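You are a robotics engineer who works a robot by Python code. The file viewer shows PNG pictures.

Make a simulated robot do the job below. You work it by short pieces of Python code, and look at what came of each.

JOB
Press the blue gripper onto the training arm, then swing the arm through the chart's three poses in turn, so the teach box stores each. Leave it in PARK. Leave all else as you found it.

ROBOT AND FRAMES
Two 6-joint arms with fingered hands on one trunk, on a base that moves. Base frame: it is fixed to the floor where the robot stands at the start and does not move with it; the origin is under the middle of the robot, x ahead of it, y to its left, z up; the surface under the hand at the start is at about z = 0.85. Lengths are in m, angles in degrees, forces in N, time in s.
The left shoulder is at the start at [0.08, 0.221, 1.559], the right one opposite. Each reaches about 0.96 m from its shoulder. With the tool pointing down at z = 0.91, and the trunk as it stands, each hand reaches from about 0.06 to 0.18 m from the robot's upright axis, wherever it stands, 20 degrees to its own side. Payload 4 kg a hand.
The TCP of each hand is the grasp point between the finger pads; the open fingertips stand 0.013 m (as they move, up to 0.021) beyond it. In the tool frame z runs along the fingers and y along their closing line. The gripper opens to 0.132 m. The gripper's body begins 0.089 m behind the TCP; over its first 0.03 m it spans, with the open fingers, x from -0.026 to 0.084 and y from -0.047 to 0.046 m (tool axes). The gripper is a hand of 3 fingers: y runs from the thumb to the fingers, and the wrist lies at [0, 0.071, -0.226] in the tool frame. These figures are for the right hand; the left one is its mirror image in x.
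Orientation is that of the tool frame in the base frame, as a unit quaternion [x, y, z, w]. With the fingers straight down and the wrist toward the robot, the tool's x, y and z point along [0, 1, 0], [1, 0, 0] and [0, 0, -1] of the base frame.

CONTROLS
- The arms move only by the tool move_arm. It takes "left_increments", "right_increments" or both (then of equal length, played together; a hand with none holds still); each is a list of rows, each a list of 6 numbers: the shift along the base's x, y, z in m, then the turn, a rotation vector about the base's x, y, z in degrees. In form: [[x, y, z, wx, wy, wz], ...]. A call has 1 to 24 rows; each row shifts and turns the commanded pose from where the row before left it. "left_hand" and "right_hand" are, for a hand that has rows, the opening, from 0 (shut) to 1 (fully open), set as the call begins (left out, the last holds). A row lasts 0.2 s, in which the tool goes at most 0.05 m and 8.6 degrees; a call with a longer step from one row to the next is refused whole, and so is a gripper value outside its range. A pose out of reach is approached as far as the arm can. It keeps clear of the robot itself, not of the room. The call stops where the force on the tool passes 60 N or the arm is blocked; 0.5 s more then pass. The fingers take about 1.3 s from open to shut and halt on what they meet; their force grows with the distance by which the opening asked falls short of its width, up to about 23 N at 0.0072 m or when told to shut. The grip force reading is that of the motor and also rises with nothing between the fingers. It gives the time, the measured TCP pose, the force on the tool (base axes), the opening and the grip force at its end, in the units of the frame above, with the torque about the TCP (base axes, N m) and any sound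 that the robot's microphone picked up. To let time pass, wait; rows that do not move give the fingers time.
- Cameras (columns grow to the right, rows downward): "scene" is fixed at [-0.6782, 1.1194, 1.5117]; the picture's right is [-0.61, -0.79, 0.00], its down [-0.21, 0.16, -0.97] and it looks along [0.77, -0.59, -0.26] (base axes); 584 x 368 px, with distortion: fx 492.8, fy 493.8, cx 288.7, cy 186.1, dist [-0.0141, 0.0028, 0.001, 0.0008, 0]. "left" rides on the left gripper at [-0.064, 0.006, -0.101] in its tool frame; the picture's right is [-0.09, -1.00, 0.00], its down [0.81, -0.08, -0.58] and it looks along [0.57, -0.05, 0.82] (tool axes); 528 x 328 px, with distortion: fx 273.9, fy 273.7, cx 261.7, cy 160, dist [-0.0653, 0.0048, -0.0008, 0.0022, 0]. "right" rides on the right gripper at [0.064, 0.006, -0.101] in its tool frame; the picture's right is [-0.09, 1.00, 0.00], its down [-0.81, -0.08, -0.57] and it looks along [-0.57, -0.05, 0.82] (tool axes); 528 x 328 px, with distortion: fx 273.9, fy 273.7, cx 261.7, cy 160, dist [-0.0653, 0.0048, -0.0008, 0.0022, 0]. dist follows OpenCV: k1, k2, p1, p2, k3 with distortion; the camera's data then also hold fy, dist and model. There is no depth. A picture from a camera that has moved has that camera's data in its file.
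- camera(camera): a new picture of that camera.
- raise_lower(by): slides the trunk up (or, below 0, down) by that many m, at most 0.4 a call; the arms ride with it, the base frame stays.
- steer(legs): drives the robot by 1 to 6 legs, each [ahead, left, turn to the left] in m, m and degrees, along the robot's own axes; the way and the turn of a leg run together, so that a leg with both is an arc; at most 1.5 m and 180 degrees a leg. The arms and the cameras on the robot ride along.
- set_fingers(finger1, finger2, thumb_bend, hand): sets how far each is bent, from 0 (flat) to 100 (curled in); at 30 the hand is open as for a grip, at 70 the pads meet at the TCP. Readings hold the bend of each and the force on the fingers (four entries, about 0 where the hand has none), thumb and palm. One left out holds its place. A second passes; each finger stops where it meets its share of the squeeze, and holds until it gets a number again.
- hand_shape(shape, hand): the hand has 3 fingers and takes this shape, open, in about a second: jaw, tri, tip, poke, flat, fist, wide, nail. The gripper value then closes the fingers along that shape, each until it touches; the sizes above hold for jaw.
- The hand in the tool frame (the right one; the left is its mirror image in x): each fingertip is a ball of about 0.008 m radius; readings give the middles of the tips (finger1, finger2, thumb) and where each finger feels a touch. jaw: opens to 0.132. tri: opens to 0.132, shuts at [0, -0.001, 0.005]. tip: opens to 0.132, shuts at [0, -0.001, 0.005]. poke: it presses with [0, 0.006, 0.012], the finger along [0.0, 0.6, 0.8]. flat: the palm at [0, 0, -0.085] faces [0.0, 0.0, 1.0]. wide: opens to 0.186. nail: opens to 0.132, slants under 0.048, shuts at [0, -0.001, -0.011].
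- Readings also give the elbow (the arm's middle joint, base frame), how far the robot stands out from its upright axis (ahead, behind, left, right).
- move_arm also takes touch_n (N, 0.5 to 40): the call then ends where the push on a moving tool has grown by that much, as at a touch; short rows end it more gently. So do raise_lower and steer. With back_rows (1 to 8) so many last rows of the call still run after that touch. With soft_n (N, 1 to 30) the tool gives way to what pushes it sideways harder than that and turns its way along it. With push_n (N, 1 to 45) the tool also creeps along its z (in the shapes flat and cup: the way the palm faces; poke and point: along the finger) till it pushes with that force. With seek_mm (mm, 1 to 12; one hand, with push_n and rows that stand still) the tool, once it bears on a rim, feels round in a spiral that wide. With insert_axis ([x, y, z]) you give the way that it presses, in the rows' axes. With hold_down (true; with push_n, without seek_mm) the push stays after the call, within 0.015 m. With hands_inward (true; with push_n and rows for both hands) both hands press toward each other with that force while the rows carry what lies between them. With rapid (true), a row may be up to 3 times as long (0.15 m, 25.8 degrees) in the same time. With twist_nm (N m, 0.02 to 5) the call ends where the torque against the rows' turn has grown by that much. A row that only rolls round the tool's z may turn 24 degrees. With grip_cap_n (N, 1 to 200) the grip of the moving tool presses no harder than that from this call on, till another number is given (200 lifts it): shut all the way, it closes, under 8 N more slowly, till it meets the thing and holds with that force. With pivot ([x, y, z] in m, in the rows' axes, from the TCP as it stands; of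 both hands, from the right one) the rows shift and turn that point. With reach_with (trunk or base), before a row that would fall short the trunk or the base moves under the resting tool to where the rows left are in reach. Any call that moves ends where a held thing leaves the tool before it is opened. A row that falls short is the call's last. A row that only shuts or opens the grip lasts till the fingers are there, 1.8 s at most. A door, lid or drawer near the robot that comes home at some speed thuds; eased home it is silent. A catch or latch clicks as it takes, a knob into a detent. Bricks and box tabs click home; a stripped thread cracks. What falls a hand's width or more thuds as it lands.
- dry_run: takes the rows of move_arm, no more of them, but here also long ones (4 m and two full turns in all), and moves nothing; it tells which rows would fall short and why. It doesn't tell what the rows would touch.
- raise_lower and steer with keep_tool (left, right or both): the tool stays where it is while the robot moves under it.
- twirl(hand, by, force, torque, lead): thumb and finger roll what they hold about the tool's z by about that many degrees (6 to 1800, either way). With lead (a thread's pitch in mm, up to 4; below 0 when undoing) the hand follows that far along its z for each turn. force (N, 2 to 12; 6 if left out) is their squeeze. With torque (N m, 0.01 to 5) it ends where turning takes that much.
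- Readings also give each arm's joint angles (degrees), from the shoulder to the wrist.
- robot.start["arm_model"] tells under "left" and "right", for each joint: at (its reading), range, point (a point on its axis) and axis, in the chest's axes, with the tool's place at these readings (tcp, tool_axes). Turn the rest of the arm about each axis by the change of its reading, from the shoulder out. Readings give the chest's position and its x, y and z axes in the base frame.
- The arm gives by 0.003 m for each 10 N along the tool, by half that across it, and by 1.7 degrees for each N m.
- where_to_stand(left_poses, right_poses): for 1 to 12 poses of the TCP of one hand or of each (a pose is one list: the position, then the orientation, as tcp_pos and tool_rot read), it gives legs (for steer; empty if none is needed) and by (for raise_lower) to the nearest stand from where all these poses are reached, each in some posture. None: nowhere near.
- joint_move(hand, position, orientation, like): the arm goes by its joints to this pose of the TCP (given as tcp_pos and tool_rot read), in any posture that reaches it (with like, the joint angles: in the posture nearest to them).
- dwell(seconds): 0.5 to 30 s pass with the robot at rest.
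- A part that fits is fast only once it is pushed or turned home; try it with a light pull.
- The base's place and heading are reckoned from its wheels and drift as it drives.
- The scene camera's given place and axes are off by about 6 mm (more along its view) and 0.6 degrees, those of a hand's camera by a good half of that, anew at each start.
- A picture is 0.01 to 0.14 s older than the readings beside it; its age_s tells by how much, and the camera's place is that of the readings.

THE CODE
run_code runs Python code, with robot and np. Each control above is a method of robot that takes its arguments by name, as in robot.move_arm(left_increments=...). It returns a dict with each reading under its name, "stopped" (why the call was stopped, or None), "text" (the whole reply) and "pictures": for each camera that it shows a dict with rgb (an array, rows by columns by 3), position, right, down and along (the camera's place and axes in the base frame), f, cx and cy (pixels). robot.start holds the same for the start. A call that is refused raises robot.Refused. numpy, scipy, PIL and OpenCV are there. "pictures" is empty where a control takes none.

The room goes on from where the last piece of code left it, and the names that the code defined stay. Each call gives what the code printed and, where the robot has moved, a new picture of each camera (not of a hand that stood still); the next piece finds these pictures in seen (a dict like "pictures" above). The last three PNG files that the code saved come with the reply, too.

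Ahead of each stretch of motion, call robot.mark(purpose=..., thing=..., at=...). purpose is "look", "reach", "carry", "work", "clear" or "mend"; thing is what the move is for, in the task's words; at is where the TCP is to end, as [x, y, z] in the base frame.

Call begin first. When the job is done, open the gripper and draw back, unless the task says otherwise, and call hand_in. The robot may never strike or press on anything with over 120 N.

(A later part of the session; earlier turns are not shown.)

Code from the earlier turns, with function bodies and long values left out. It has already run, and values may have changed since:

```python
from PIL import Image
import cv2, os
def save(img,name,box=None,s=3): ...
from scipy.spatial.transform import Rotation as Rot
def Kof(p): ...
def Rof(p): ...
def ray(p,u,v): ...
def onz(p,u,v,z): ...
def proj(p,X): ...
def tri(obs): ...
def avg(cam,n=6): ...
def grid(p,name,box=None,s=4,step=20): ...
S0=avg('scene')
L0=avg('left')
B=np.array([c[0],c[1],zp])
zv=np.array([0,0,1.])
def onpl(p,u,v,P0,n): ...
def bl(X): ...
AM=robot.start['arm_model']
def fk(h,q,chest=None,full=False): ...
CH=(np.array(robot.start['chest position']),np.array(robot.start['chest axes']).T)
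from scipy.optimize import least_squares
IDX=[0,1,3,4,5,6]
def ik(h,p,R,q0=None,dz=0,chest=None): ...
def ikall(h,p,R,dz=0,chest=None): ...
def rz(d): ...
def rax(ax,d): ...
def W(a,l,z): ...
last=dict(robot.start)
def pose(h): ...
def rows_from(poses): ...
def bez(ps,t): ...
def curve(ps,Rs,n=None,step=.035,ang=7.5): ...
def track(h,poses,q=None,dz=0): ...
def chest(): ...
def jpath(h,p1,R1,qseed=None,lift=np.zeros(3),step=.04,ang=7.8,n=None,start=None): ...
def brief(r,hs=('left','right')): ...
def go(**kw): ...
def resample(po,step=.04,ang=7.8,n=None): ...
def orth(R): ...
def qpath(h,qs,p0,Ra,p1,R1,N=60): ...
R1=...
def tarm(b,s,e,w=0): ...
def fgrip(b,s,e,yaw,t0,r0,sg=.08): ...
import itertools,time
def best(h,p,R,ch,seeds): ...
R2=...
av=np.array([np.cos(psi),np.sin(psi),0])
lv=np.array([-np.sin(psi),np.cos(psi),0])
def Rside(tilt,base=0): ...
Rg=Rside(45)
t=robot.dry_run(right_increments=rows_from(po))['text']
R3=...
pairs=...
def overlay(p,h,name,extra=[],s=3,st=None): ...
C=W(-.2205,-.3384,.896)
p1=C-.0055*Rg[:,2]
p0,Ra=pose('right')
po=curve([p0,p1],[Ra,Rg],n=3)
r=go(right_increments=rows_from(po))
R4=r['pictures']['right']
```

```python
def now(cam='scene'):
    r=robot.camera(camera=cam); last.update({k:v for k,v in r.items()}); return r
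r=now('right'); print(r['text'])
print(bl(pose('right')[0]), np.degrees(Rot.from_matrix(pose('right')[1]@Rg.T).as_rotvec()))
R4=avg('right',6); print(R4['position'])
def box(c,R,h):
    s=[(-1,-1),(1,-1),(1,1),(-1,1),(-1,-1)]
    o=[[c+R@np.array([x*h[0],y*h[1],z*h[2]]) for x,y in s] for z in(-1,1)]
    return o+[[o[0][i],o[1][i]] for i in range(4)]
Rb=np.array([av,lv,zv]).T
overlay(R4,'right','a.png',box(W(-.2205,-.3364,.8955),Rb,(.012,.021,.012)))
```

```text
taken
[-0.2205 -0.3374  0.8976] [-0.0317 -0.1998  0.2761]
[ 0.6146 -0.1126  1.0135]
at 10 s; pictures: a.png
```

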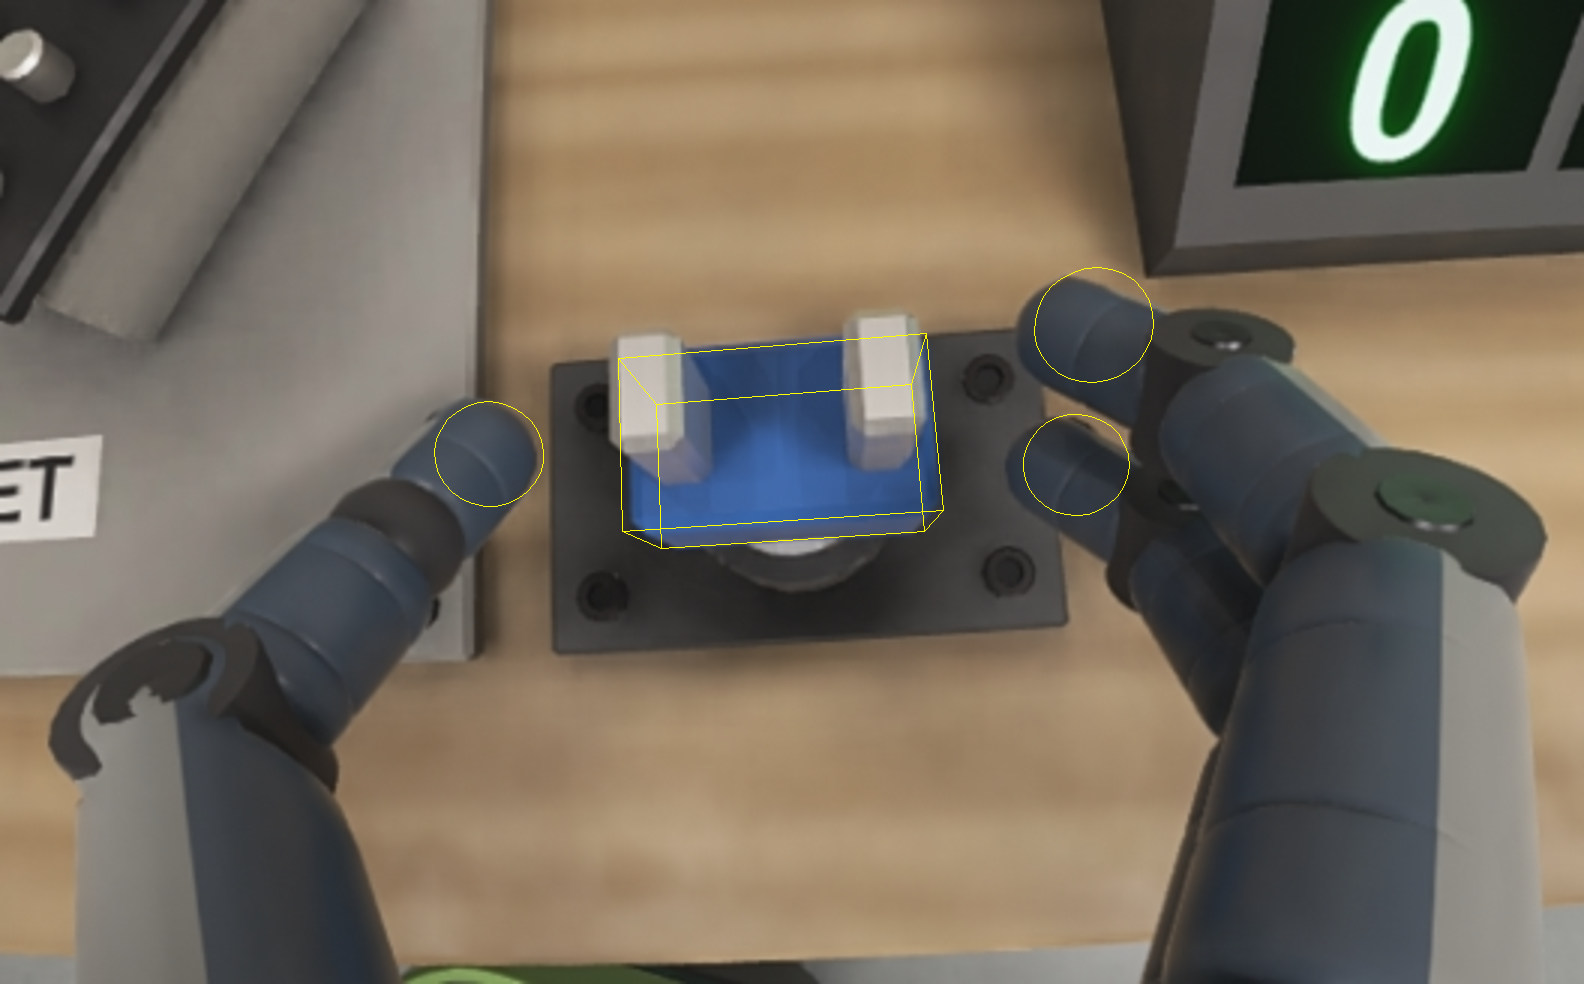

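```python
r=go(right_increments=[np.r_[p1-pose('right')[0],0,0,0].tolist()])
err=p1-pose('right')[0]; print('err',err)
if np.linalg.norm(err)<.003 and not r['stopped']:
    r=go(right_increments=[[0]*6],right_hand=0)
    print({k:v for k,v in r.items() if 'right_f' in k or 'touch' in k})
    R5=avg('right',6); overlay(R5,'right','b.png',box(W(-.2205,-.3364,.8955),Rb,(.012,.021,.012)))
```

```text
stopped: None clock 10.9
right pos [0.6329, -0.1024, 0.8993] bench [-0.2258 -0.3388  0.8993] F [0.0, 0.2, 0.8] T [-0.01, 0.02, 0.05] open 0.0731 0.0 q [-0.6, 9.8, 0.0, 63.4, 61.5, -61.4, 29.9]
  > right joints allow a turn about the tool's z of: [90.0, -240.0]
err [0.0013 0.0008 0.0006]
stopped: None clock 13.0
right pos [0.6332, -0.1023, 0.8994] bench [-0.2255 -0.3388  0.8994] F [-0.5, 1.0, -0.8] T [-0.01, -0.03, 0.0] open 0.037 22.4 q [-0.6, 9.8, 0.0, 63.4, 61.5, -61.4, 30.0]
  > right joints allow a turn about the tool's z of: [90.0, -240.0]
{'right_ft_force': [-0.5, 1.0, -0.8], 'right_ft_torque': [-0.01, -0.03, 0.0], 'right_finger_force': 22.4, 'right_finger forces': [11.5, 11.9, 0.0, 0.0, 23.2, 0.0], 'right_fingertips': [[0.012, 0.0267, 0.0056], [-0.0123, 0.0268, 0.0051], [-0.0001, -0.0259, 0.0031]], 'right_touch': [[0.0117, 0.0218, 0.0059], [-0.0111, 0.022, 0.005], [0.0005, -0.0202, 0.003]]}
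at 13 s; pictures: scene, right, b.png
```

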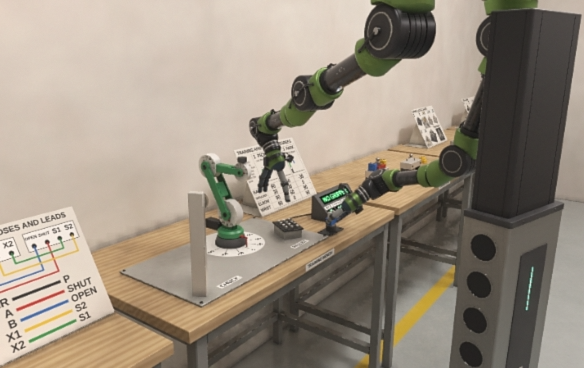

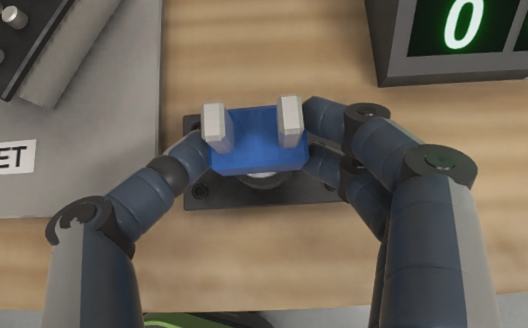

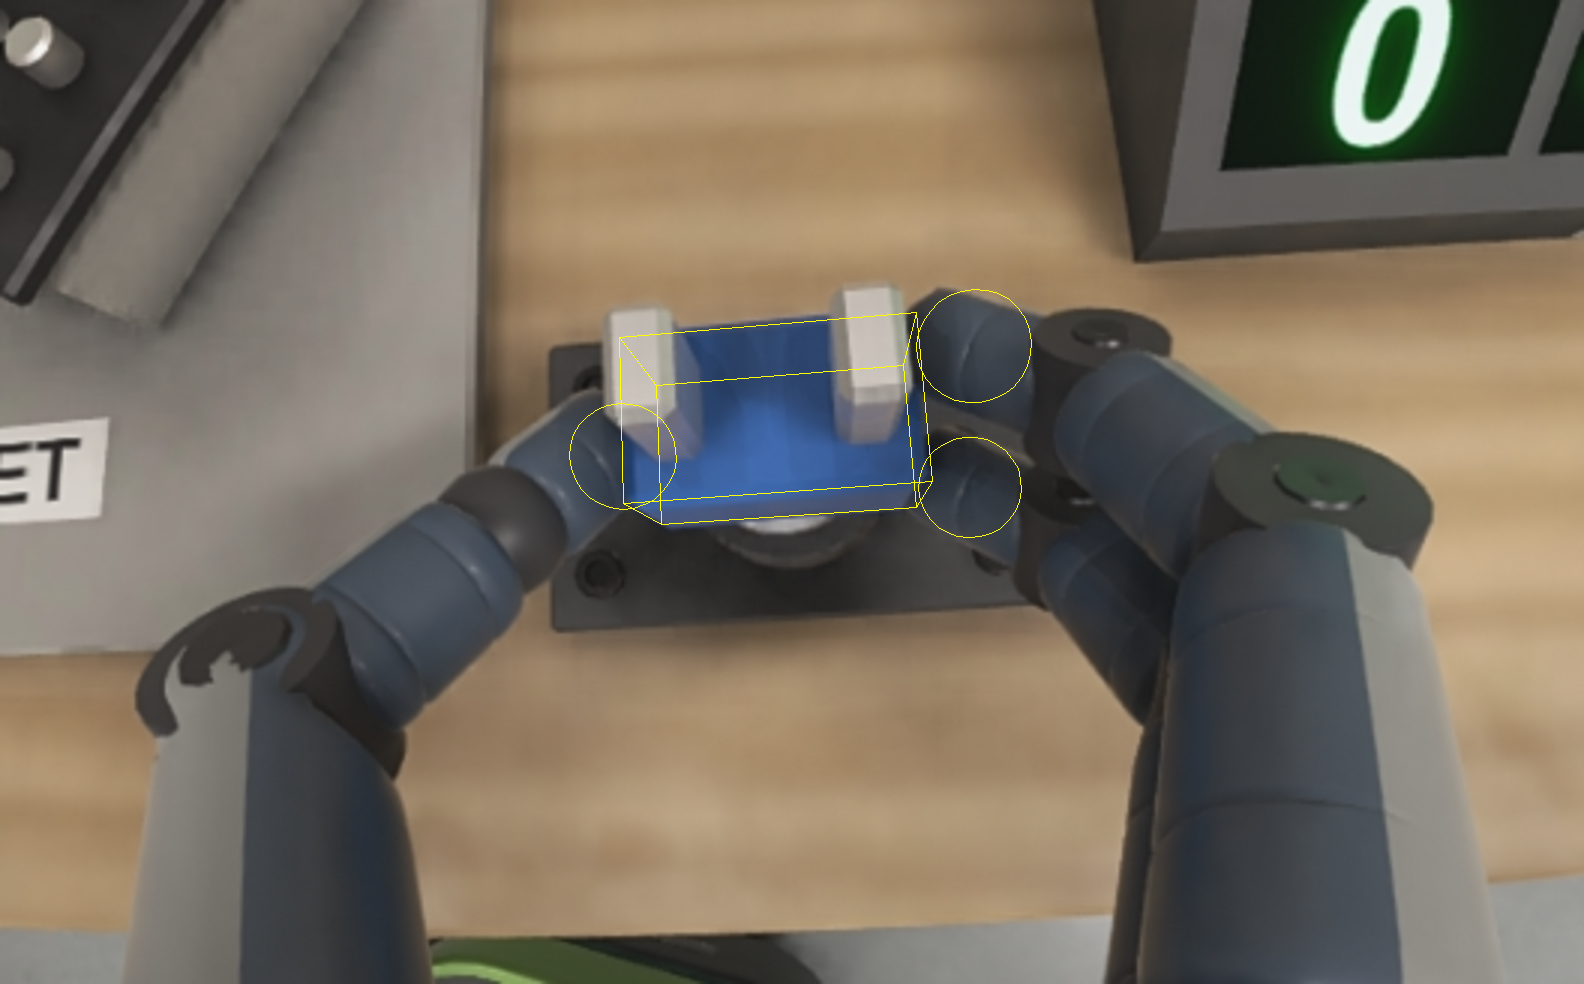

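```python
grasp=pose('right'); graspst=dict(last)
print('post',bl(onz(S0,199,296,.86)),[bl(onz(L0,u,v,.86)) for u,v in[(340,290),(360,285)]])
pb=onz(S0,199,296,.86); print('post top',bl(onpl(S0,195.5,193,pb,rz(-60)@av)))
def Lside(az,base=0):
    z=rz(base+az)@av; y=zv; return np.array([np.cross(y,z),y,z]).T
pL,RL=pose('left'); pL1=W(-.12,.17,1.25); RL1=Lside(-70)
print(ikall('left',pL1,RL1,chest=chest()))
qa=np.array(last['left_joint angles']); qb,e=ik('left',pL1,RL1,[40,20,0,80,-70,-90,0],chest=chest()); print(qb,e)
qm=(qa+qb)/2+[-5,-25,0,35,0,-5,0]
poL=resample(qpath('left',[qa,qm,qb],pL,RL,pL1,RL1),step=.042)
tipsL=np.array(last['left_fingertips'])
for p,R in poL: print(bl(p).round(3),[bl(p+R@t).round(3) for t in [tipsL[0],tipsL[2],[0,.071,-.226],[-.064,0,-.1]]])
print(len(poL),robot.dry_run(left_increments=rows_from(poL))['text'])
```

```text
post [-0.1979  0.3458  0.86  ] [array([-0.178,  0.345,  0.86 ]), array([-0.2156,  0.3357,  0.86  ])]
post top [-0.2024  0.3432  1.1574]
[[45, 25, 0, 86, 53, -109, -79], [45, 25, 0, 86, -127, 109, 101]]
[  45.3691   25.0113    0.       85.7101   53.436  -109.3916  -78.7643] 1.4431836956710408e-11
[-0.122 -0.111  1.036] [array([-0.055, -0.144,  1.031]), array([-0.194, -0.09 ,  1.032]), array([-0.054, -0.132,  1.262]), array([-0.141, -0.172,  1.136])]
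[-0.113 -0.108  1.023] [array([-0.047, -0.142,  1.024]), array([-0.185, -0.086,  1.016]), array([-0.05 , -0.1  ,  1.252]), array([-0.135, -0.155,  1.13 ])]
[-0.106 -0.102  1.018] [array([-0.04 , -0.136,  1.025]), array([-0.177, -0.08 ,  1.005]), array([-0.049, -0.067,  1.245]), array([-0.132, -0.135,  1.129])]
[-0.101 -0.093  1.018] [array([-0.036, -0.128,  1.032]), array([-0.171, -0.072,  1.   ]), array([-0.052, -0.032,  1.241]), array([-0.132, -0.113,  1.131])]
[-0.098 -0.083  1.023] [array([-0.034, -0.117,  1.044]), array([-0.166, -0.063,  0.999]), array([-0.058,  0.003,  1.24 ]), array([-0.134, -0.088,  1.136])]
[-0.095 -0.07   1.033] [array([-0.034, -0.103,  1.062]), array([-0.161, -0.051,  1.003]), array([-0.066,  0.039,  1.242]), array([-0.139, -0.062,  1.143])]
[-0.094 -0.056  1.047] [array([-0.037, -0.087,  1.084]), array([-0.157, -0.038,  1.01 ]), array([-0.076,  0.074,  1.245]), array([-0.145, -0.035,  1.153])]
[-0.094 -0.039  1.065] [array([-0.041, -0.068,  1.109]), array([-0.153, -0.024,  1.021]), array([-0.088,  0.109,  1.25 ]), array([-0.152, -0.006,  1.163])]
[-0.095 -0.02   1.085] [array([-0.047, -0.047,  1.136]), array([-0.149, -0.008,  1.035]), array([-0.1  ,  0.143,  1.256]), array([-0.161,  0.022,  1.174])]
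[-0.096  0.     1.107] [array([-0.054, -0.023,  1.165]), array([-0.146,  0.01 ,  1.051]), array([-0.113,  0.177,  1.264]), array([-0.169,  0.052,  1.186])]
[-0.099  0.023  1.131] [array([-0.064,  0.003,  1.194]), array([-0.141,  0.03 ,  1.069]), array([-0.127,  0.211,  1.272]), array([-0.178,  0.082,  1.197])]
[-0.102  0.048  1.155] [array([-0.075,  0.031,  1.223]), array([-0.137,  0.053,  1.089]), array([-0.141,  0.245,  1.281]), array([-0.186,  0.112,  1.209])]
[-0.105  0.076  1.179] [array([-0.087,  0.062,  1.251]), array([-0.132,  0.077,  1.109]), array([-0.155,  0.279,  1.291]), array([-0.194,  0.143,  1.22 ])]
[-0.11   0.105  1.204] [array([-0.1  ,  0.094,  1.277]), array([-0.128,  0.104,  1.131]), array([-0.169,  0.313,  1.301]), array([-0.202,  0.175,  1.23 ])]
[-0.115  0.137  1.228] [array([-0.115,  0.127,  1.302]), array([-0.123,  0.134,  1.153]), array([-0.183,  0.348,  1.311]), array([-0.208,  0.209,  1.24 ])]
[-0.12  0.17  1.25] [array([-0.129,  0.162,  1.324]), array([-0.119,  0.166,  1.175]), array([-0.197,  0.382,  1.321]), array([-0.214,  0.242,  1.25 ])]
16 every row is in reach
left fingertips at the last pose, as now bent (base frame): [[0.576, 0.404, 1.326], [0.595, 0.419, 1.326], [0.585, 0.412, 1.177]]
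at 13 s; pictures: scene
```

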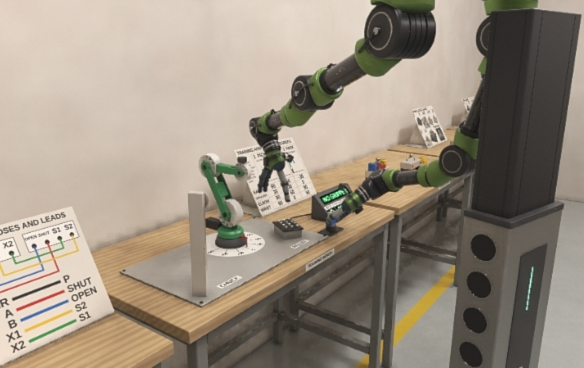

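```python
def seg(a,b,r,n=None):
    a=np.array(a,float);b=np.array(b,float); n=n or max(2,int(np.linalg.norm(b-a)/(r*.8))+1)
    return [np.r_[a+(b-a)*t,r] for t in np.linspace(0,1,n)]
def hand_local(h,op=.132,fingers=True):
    y=op/2+.008; ky=max(.05,y-.008); S=[]
    if fingers:
        for x in(-.012,.012): S+=seg([x,.033,-.085],[x,ky,-.035],.013)+seg([x,ky,-.035],[x,y,.005],.009)
        S+=seg([0,-.033,-.085],[0,-ky,-.035],.014)+seg([0,-ky,-.035],[0,-y,.004],.009)
    S+=seg([0,-.018,-.115],[0,.018,-.115],.031)+seg([0,.01,-.145],[0,.071,-.226],.046)+[np.array([.065,.006,-.104,.021]),np.array([.04,.006,-.115,.02])]
    S=np.array(S)
    if h=='left': S[:,0]*=-1
    return S
def hand_sph(h,p,R,op=.132,fingers=True,q=None):
    S=hand_local(h,op,fingers); S=np.c_[S[:,:3]@R.T+p,S[:,3]]
    if q is not None:
        pts=fk(h,q,chest(),True)[2]; S=np.r_[S,np.array(seg(pts[5],pts[4],.045)+seg(pts[4],pts[3],.06))]
    return S
def ta_sph(b,s,e,w,grip=True):
    k=tarm(b,s,e,w); S=[]
    for c,r,t in((k['S'],.05,.02),(k['E'],.043,.02),(k['W'],.031,.015)):
        for a in np.linspace(0,2*np.pi,12,endpoint=False):
            S.append(np.r_[c+(r-t*.8)*(k['o']*np.cos(a)+zv*np.sin(a)),t])
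    for sg in(-1,1): S+=seg(k['S']+sg*.022*k['n'],k['E']+sg*.022*k['n'],.013)
    S+=seg(k['E'],k['W'],.016)+seg(k['W'],k['W']+.035*k['g'],.019)
    for sg in(-1,1):
        S+=seg(k['W']-.04*k['u']+sg*.012*k['n'],k['W']+sg*.012*k['n'],.012)
        if grip: S+=seg(k['W']+.06*k['g']+sg*.011*k['n'],k['W']+.095*k['g']+sg*.011*k['n'],.014)
    return np.array(S)
POST=W(-.192,.327,0)
ENV=np.array(seg(POST+[0,0,.86],POST+[0,0,1.14],.032)+[np.r_[W(-.178,.303,1.13),.025]]+seg(W(-.1,-.17,.87),W(-.13,-.22,.87),.045)+seg(W(-.125,-.43,.9),W(-.125,-.63,.9),.06)+[np.r_[W(0,0,.88),.055]])
def clr(A,Bs): return (np.linalg.norm(A[:,None,:3]-Bs[None,:,:3],axis=2)-A[:,None,3]-Bs[None,:,3]).min()
TA0=ta_sph(0,-30,120,-90,False)
def ikpath(h,po,q=None):
    q=np.array(last[h+'_joint angles'] if q is None else q,float); o=[];es=[]
    for p,R in po:
        q,e=ik(h,p,R,q,chest=chest()); o.append(q); es.append(e)
    return o,es
for d in ([0,-45,0,60,0,0,0],[0,-60,0,70,0,0,0],[-5,-70,0,80,0,0,0],[0,-60,0,60,0,5,0]):
    q1=qa+[0,-45,0,45,0,0,0]; qm=(qa+qb)/2+d
    poL=resample(qpath('left',[qa,qm,qb],pL,RL,pL1,RL1),step=.042)
    cs=[clr(hand_sph('left',p,R),np.r_[TA0,ENV]) for p,R in poL]
    print(d,len(poL),np.round(cs,3),min(hand_sph('left',p,R)[:,2].min() for p,R in poL).round(3),min(bl(p)[0] for p,R in poL))
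```

```text
[0, -45, 0, 60, 0, 0, 0] 16 [ 0.058  0.031 -0.002 -0.03  -0.027 -0.006  0.001 -0.014 -0.019 -0.016  0.004  0.04   0.05   0.042  0.038  0.046] 0.97 -0.13457339030755402
[0, -60, 0, 70, 0, 0, 0] 16 [ 0.058  0.025 -0.008 -0.027  0.     0.036  0.05   0.038  0.024  0.015  0.031  0.054  0.043  0.034  0.033  0.046] 0.939 -0.18186131243390327
[-5, -70, 0, 80, 0, 0, 0] 17 [ 0.058  0.032  0.003 -0.016  0.006  0.044  0.08   0.075  0.067  0.054  0.048  0.059  0.059  0.047  0.036  0.034  0.046] 0.926 -0.21933025528622477
[0, -60, 0, 60, 0, 5, 0] 17 [ 0.058  0.028 -0.007 -0.033 -0.006  0.034  0.056  0.064  0.054  0.032  0.021  0.037  0.036  0.029  0.026  0.029  0.046] 0.918 -0.18671537230885707
at 13 s; pictures: none, as the robot has not moved
```

```python
_K={}
for h in AM:
    m=AM[h]; L_=[]
    for i in range(7):
        ax=np.array(m['axis'][i],float); nn=np.linalg.norm(ax)
        if nn>.5: ax/=nn
        Kx=np.array([[0,-ax[2],ax[1]],[ax[2],0,-ax[0]],[-ax[1],ax[0],0]]); L_.append((Kx,Kx@Kx,np.array(m['point'][i]),m['at'][i]))
    _K[h]=(L_,np.array(m['tcp']),orth(np.array(m['tool_axes']).T))
I3=np.eye(3)
def fk(h,q,chest=None,full=False):
    L_,tcp,TAx=_K[h]; R=I3; t=np.zeros(3); pts=[]
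    for (Kx,K2,p,at),qi in zip(L_,q):
        pw=R@p+t; pts.append(pw); a=(qi-at)*0.017453292519943295
        R=R@(I3+np.sin(a)*Kx+(1-np.cos(a))*K2); t=pw-R@p
    cp,cR=chest if chest is not None else CH
    out=(cR@(R@tcp+t)+cp,cR@R@TAx)
    return out+([cR@p+cp for p in pts],) if full else out
def plan(h,p1,R1,seed,obs,margin=.035,op=.132,start=None,N=20,end_margin=None,init=None):
    p0,Ra=pose(h) if start is None else start[:2]; ch=chest()
    qa=np.array(last[h+'_joint angles'] if start is None else start[2],float); qb,e=ik(h,p1,R1,seed,chest=ch); assert e<.3,(e,qb)
    lo=np.array([r[0] for r in AM[h]['range']])+2; hi=np.array([r[1] for r in AM[h]['range']])-2
    HL=hand_local(h,op); ts=np.linspace(0,1,N+1)
    def cp(x):
        a=qa+(qb-qa)/3; b=qa+2*(qb-qa)/3; a[IDX]+=x[:6]; b[IDX]+=x[6:]; return [qa,a,b,qb]
    def cl(T,R,pts):
        S=np.c_[HL[:,:3]@R.T+T,HL[:,3]]; S=np.r_[S,[np.r_[pts[5]+(pts[3]-pts[5])*u,.05] for u in(.15,.3,.45,.6,.8,1)]]
        tb=(S[:,2]-S[:,3]-.856+np.maximum(0,-.31-(S[:,:3]-B)@av-S[:,3])).min()
        return min(clr(S,obs),tb)
    c0=min(margin,cl(*fk(h,qa,ch,True))); c1=min(margin,cl(*fk(h,qb,ch,True)))
    def f(x):
        c=cp(x); res=[]; prev=None
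        for t in ts:
            q=bez(c,t); T,R,pts=fk(h,q,ch,True)
            mg=min(margin,c0+t*.25,c1+(1-t)*.25)
            res.append(max(0,mg-cl(T,R,pts))*300); res.append((np.maximum(0,lo-q)+np.maximum(0,q-hi))[IDX].sum()*(.3 if t>0 else 0))
            if prev is not None: res+=list((T-prev[0])*25)+list((R-prev[1]).ravel()*3)+list((q-prev[2])[IDX]*.02)
            prev=(T,R,q)
        return np.array(res)
    s=least_squares(f,np.zeros(12) if init is None else np.array(init,float),diff_step=None,max_nfev=40,x_scale=10)
    c=cp(s.x); po=resample(qpath(h,c,p0,Ra,np.array(p1),R1),step=.042)
    print('plan',h,len(po)-1,'rows; q end',qb.round(),'clear',np.round([clr(hand_sph(h,p,R,op),obs) for p,R in po],3))
    return po
t_=time.time()
poL=plan('left',pL1,RL1,qb,np.r_[TA0,ENV],.04,init=[0,-40,45,0,0,0,0,-40,45,0,0,0])
print(time.time()-t_)
for p,R in poL: print(bl(p).round(3),[bl(p+R@t).round(3) for t in [tipsL[0],tipsL[2],[0,.071,-.226],[-.064,0,-.1]]])
print(robot.dry_run(left_increments=rows_from(poL))['text'])
```

```text
plan left 14 rows; q end [  45.   25.    0.   86.   53. -109.  -79.] clear [0.058 0.057 0.052 0.046 0.041 0.046 0.044 0.039 0.04  0.041 0.056 0.071 0.073 0.054 0.046]
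8.102365255355835
[-0.122 -0.111  1.036] [array([-0.055, -0.144,  1.031]), array([-0.194, -0.09 ,  1.032]), array([-0.054, -0.132,  1.262]), array([-0.141, -0.172,  1.136])]
[-0.108 -0.119  1.024] [array([-0.042, -0.156,  1.028]), array([-0.178, -0.095,  1.011]), array([-0.064, -0.129,  1.257]), array([-0.14 , -0.173,  1.125])]
[-0.101 -0.122  1.021] [array([-0.038, -0.161,  1.034]), array([-0.168, -0.095,  1.   ]), array([-0.081, -0.118,  1.257]), array([-0.146, -0.167,  1.121])]
[-0.101 -0.118  1.027] [array([-0.042, -0.159,  1.049]), array([-0.164, -0.09 ,  0.997]), array([-0.105, -0.099,  1.263]), array([-0.158, -0.154,  1.125])]
[-0.107 -0.109  1.04 ] [array([-0.053, -0.151,  1.071]), array([-0.166, -0.079,  1.003]), array([-0.132, -0.073,  1.273]), array([-0.175, -0.135,  1.134])]
[-0.118 -0.095  1.061] [array([-0.069, -0.137,  1.099]), array([-0.17 , -0.065,  1.016]), array([-0.161, -0.04 ,  1.287]), array([-0.195, -0.11 ,  1.149])]
[-0.129 -0.076  1.085] [array([-0.087, -0.119,  1.13 ]), array([-0.176, -0.047,  1.034]), array([-0.188, -0.003,  1.302]), array([-0.215, -0.08 ,  1.167])]
[-0.139 -0.055  1.111] [array([-0.104, -0.097,  1.162]), array([-0.179, -0.026,  1.054]), array([-0.21 ,  0.038,  1.317]), array([-0.232, -0.047,  1.185])]
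[-0.145 -0.031  1.136] [array([-0.117, -0.072,  1.192]), array([-0.178, -0.004,  1.074]), array([-0.224,  0.082,  1.328]), array([-0.241, -0.011,  1.202])]
[-0.143 -0.004  1.157] [array([-0.123, -0.041,  1.219]), array([-0.17 ,  0.021,  1.091]), array([-0.226,  0.13 ,  1.334]), array([-0.242,  0.029,  1.214])]
[-0.136  0.029  1.177] [array([-0.122, -0.005,  1.242]), array([-0.156,  0.049,  1.107]), array([-0.22 ,  0.183,  1.336]), array([-0.236,  0.073,  1.223])]
[-0.127  0.064  1.194] [array([-0.119,  0.036,  1.263]), array([-0.142,  0.079,  1.122]), array([-0.21 ,  0.237,  1.333]), array([-0.226,  0.118,  1.23 ])]
[-0.12   0.1    1.211] [array([-0.118,  0.078,  1.283]), array([-0.13 ,  0.109,  1.137]), array([-0.202,  0.288,  1.33 ]), array([-0.218,  0.161,  1.236])]
[-0.117  0.136  1.229] [array([-0.121,  0.12 ,  1.303]), array([-0.122,  0.139,  1.154]), array([-0.198,  0.337,  1.325]), array([-0.214,  0.203,  1.243])]
[-0.12  0.17  1.25] [array([-0.129,  0.162,  1.324]), array([-0.119,  0.166,  1.175]), array([-0.197,  0.382,  1.321]), array([-0.214,  0.242,  1.25 ])]
every row is in reach
left fingertips at the last pose, as now bent (base frame): [[0.576, 0.404, 1.326], [0.595, 0.419, 1.326], [0.585, 0.412, 1.177]]
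at 13 s; pictures: scene
```

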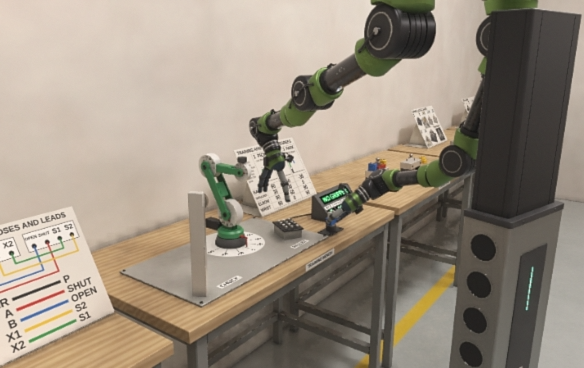

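```python
p0,Ra=pose('right'); Rg=Ra
lift=[(p0+zv*d,Ra) for d in(0,.005,.013,.025,.042)]
ph=W(-.14,-.015,1.25)
c=resample(curve([lift[-1][0],lift[-1][0]+.16*zv,ph-.1*lv-.05*av,ph],[Ra,Ra],n=40),step=.036)
poR=lift+c[1:]
def pad(po,n): return po+[po[-1]]*(n+1-len(po))
n=len(poR)-1; poL2=resample(poL,n=min(n,16)); poL2=pad(poL2,n)
qR,eR=ikpath('right',poR); qL,eL=ikpath('left',poL2)
print(n,np.round(eR,1),qR[-1].round())
print('hand-hand',np.round([clr(hand_sph('right',*a,.04,q=qa_),hand_sph('left',*b,q=qb_)) for a,b,qa_,qb_ in zip(poR,poL2,qR,qL)],3))
print('R-env',np.round([clr(hand_sph('right',*a,.04),np.r_[TA0,ENV]) for a in poR],3))
t=robot.dry_run(right_increments=rows_from(poR),left_increments=rows_from(poL2))['text']; print(t)
```

```text
18 [0. 0. 0. 0. 0. 0. 0. 0. 0. 0. 0. 0. 0. 0. 0. 0. 0. 0. 0.] [-40.  30.   0.  92.  24. -71.  98.]
hand-hand [0.197 0.19  0.186 0.185 0.188 0.191 0.186 0.184 0.187 0.182 0.178 0.179 0.181 0.184 0.186 0.186 0.186 0.151 0.117]
R-env [0.04  0.04  0.041 0.044 0.049 0.068 0.092 0.118 0.147 0.177 0.208 0.198 0.178 0.156 0.134 0.114 0.098 0.087 0.08 ]
every row is in reach
left fingertips at the last pose, as now bent (base frame): [[0.576, 0.404, 1.326], [0.595, 0.419, 1.326], [0.585, 0.412, 1.177]]
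right fingertips at the last pose, as now bent (base frame): [[0.639, 0.21, 1.255], [0.623, 0.205, 1.238], [0.614, 0.258, 1.248]]
at 13 s; pictures: scene
```

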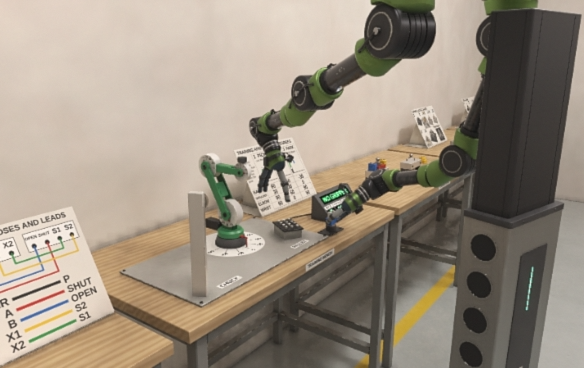

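```python
robot.mark(purpose='carry',thing='blue gripper',at=W(-.075,0,1.2).tolist())
r=go(right_increments=rows_from(poR),left_increments=rows_from(poL2))
print({k:v for k,v in r.items() if 'right_fing' in k or 'touch' in k})
R6=avg('right',6); L6=avg('left',6); S6=avg('scene',6); st6=dict(last)
grid(R6,'a.png',(140,0,380,200),6,10); grid(L6,'b.png',None,3)
```

```text
stopped: None clock 18.1
left pos [0.5826, 0.4184, 1.2526] bench [-0.1217  0.174   1.2526] F [-0.5, -0.1, -0.5] T [-0.01, 0.01, 0.01] open 0.1322 0.0 q [45.8, 24.4, 0.0, 87.6, 53.7, -110.2, -78.1]
right pos [0.6188, 0.2317, 1.2485] bench [-0.1417 -0.0152  1.2485] F [-0.2, -0.1, 0.2] T [0.01, -0.01, -0.01] open 0.037 23.1 q [-39.8, 29.9, 0.0, 93.7, 24.0, -71.0, 98.6]
  > left joints allow a turn about the tool's z of: [90.0, -10.0]
  > right joints allow a turn about the tool's z of: [60.0, -80.0]
{'right_finger_force': 23.1, 'right_finger forces': [11.6, 11.6, 0.0, 0.0, 23.2, 0.0], 'right_fingertips': [[0.012, 0.0267, 0.0056], [-0.0123, 0.0268, 0.0051], [-0.0001, -0.0259, 0.0031]], 'right_touch': [[0.0117, 0.0215, 0.005], [-0.0124, 0.0221, 0.0051], [0.0002, -0.02, 0.003]]}
at 18 s; pictures: scene, right, left, a.png, b.png
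```

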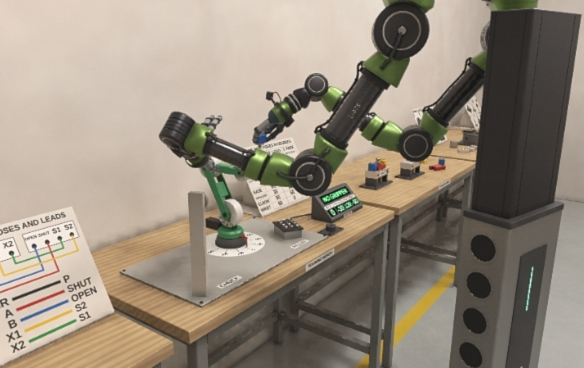

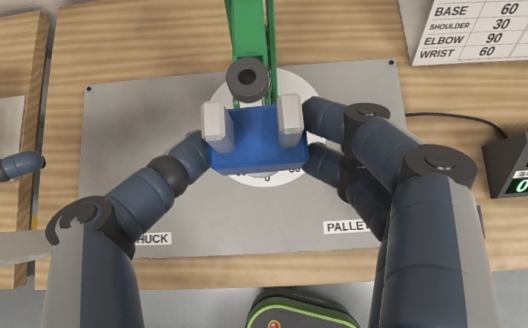

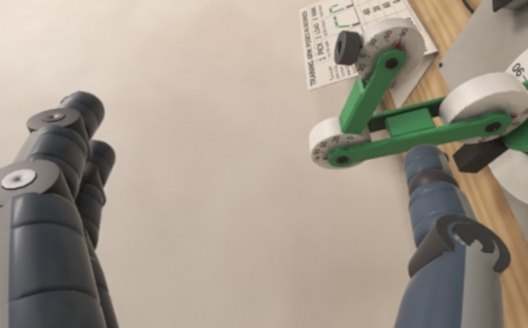

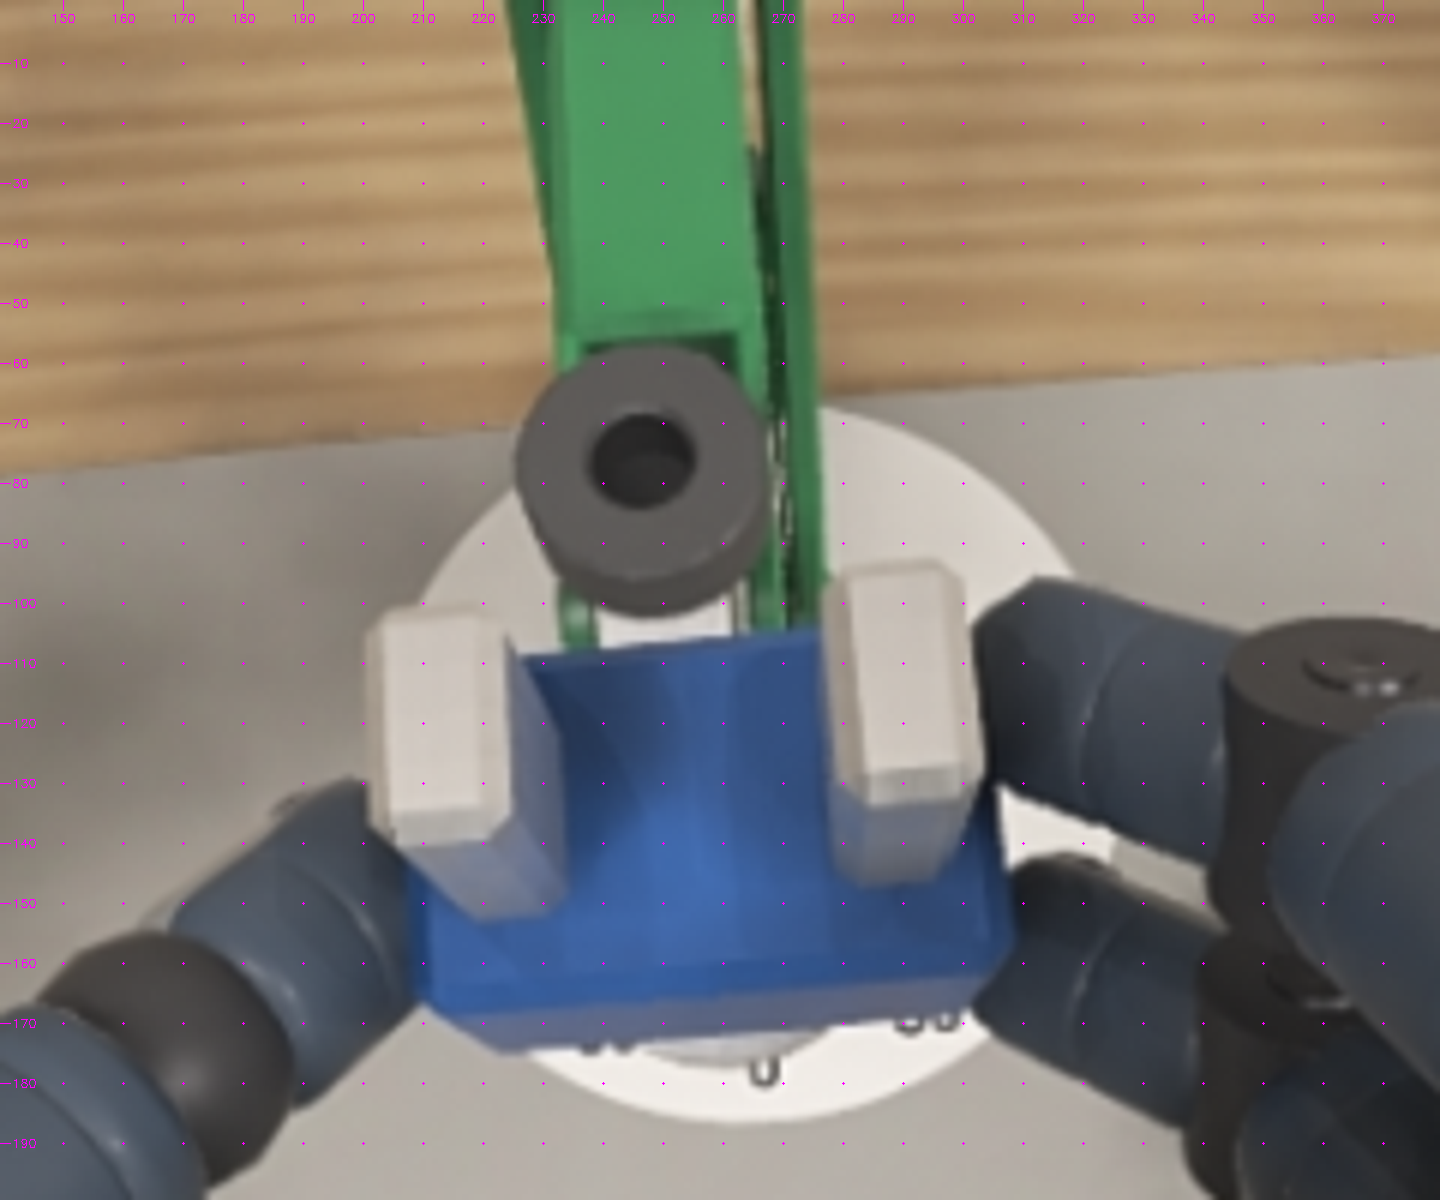

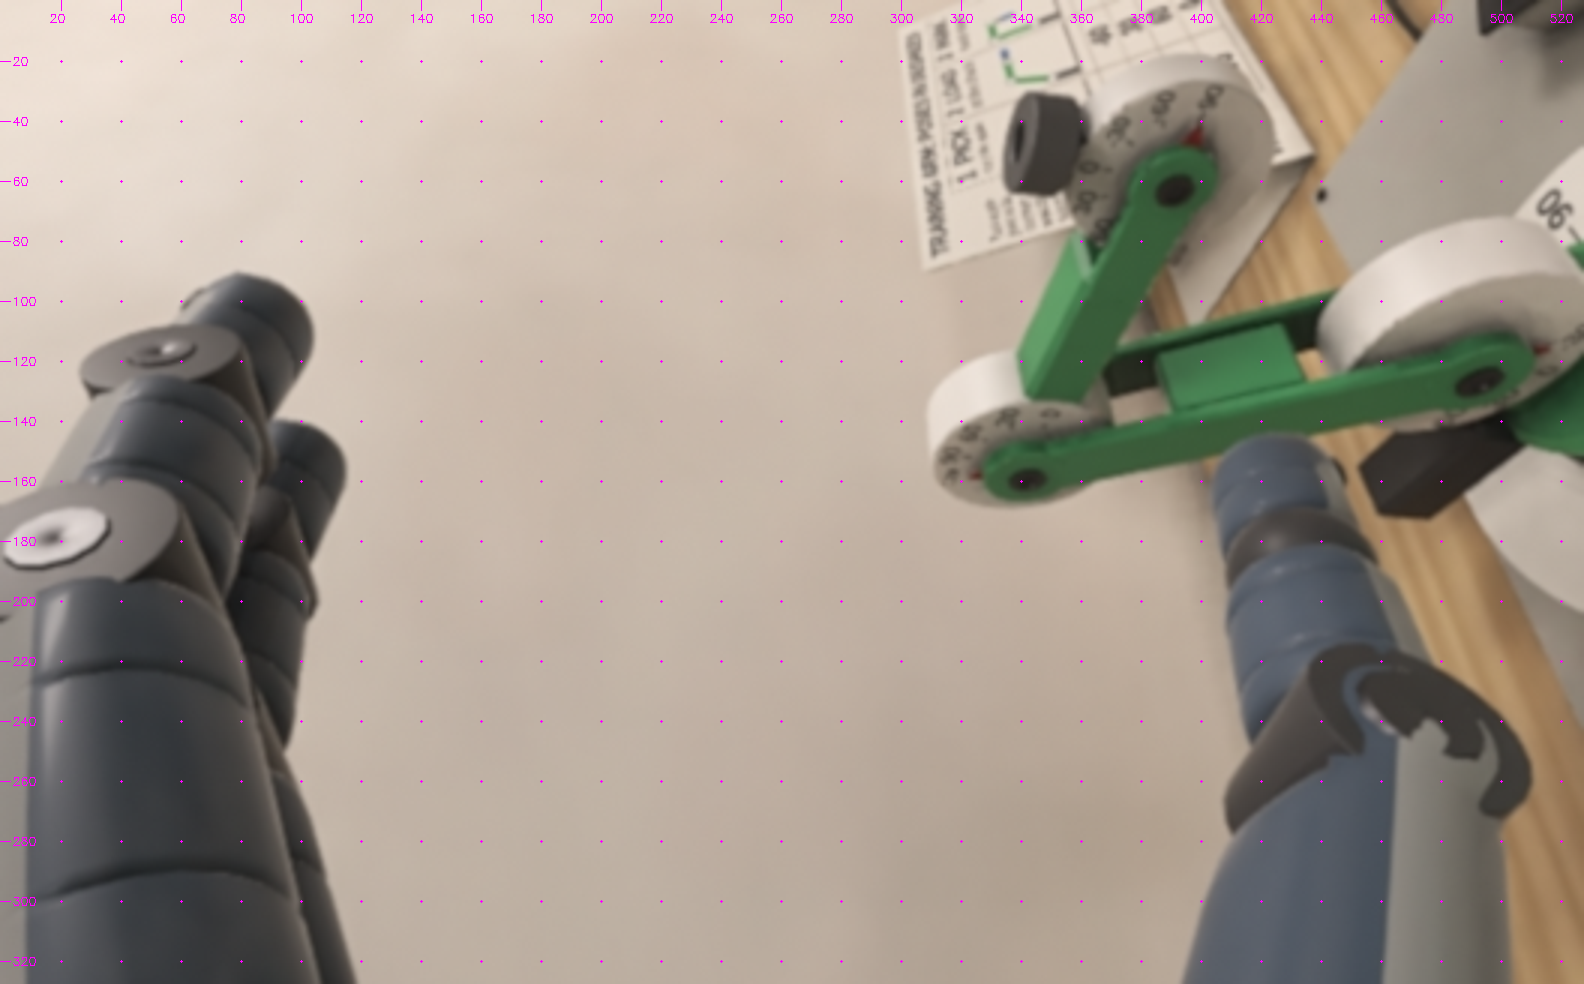

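```python
grid(L6,'a.png',(300,10,440,175),7,10); grid(R6,'b.png',(215,45,285,115),14,5); grid(S6,'c.png',(245,110,285,160),18,5)
X,e=tri([(R6,246.5,75.8),(L6,338.7,47)]); print('flange',bl(X),e)
X,e=tri([(R6,246.5,75.8),(S0,241.7,156.7)]); print('flange RS',bl(X),e)
X,e=tri([(L6,338.7,47),(S0,241.7,156.7)]); print('flange LS',bl(X),e)
for n,a,b in(('wr',(391,63),(238.6,172.5)),('el',(342,159.2),(204,166.7)),('sh',(493,127),(224.4,214.4))):
    X,e=tri([(L6,*a),(S0,*b)]); print(n,bl(X),e)
    print('   on planes',[bl(onpl(L6,*a,B+lv*o,lv)) for o in(.018,.024,.03)])
print('screws',bl(onz(R6,88.5,88,.86)),bl(onz(R6,393,62,.86)),tri([(R6,393,62),(L6,440,64.5),(R1,186,205.7)]))
overlay(L6,'left','d.png')
```

```text
flange [-0.0677 -0.0008  1.1774] [array([-0.3, -0.7]), array([ 0.4, -0.5])]
flange RS [-0.0681 -0.0004  1.1795] [array([-1.1, -1.6]), array([0.4, 0.2])]
flange LS [-0.0719  0.0064  1.1809] [array([-0.8, -0.5]), array([-0.1,  0.3])]
wr [-0.071   0.0223  1.1312] [array([-0. , -0.1]), array([-0.,  0.])]
   on planes [array([-0.068 ,  0.018 ,  1.1286]), array([-0.072 ,  0.024 ,  1.1321]), array([-0.0759,  0.03  ,  1.1355])]
el [0.0788 0.0304 1.1317] [array([-0.7,  0.5]), array([0.2, 0.2])]
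   on planes [array([0.0946, 0.018 , 1.1237]), array([0.0864, 0.024 , 1.1273]), array([0.0782, 0.03  , 1.1309])]
sh [-0.0101  0.032   0.9771] [array([-0.1,  0.2]), array([ 0.1, -0. ])]
   on planes [array([0.003 , 0.018 , 0.9588]), array([-0.0028,  0.024 ,  0.9668]), array([-0.0086,  0.03  ,  0.9747])]
screws [0.1063 0.3705 0.86  ] [ 0.1031 -0.2631  0.86  ] (array([0.9241, 0.0678, 0.8607]), [array([-0.8,  0.2]), array([ 0.5, -0.5]), array([ 0.5, -1. ])])
at 18 s; pictures: b.png, c.png, d.png
```

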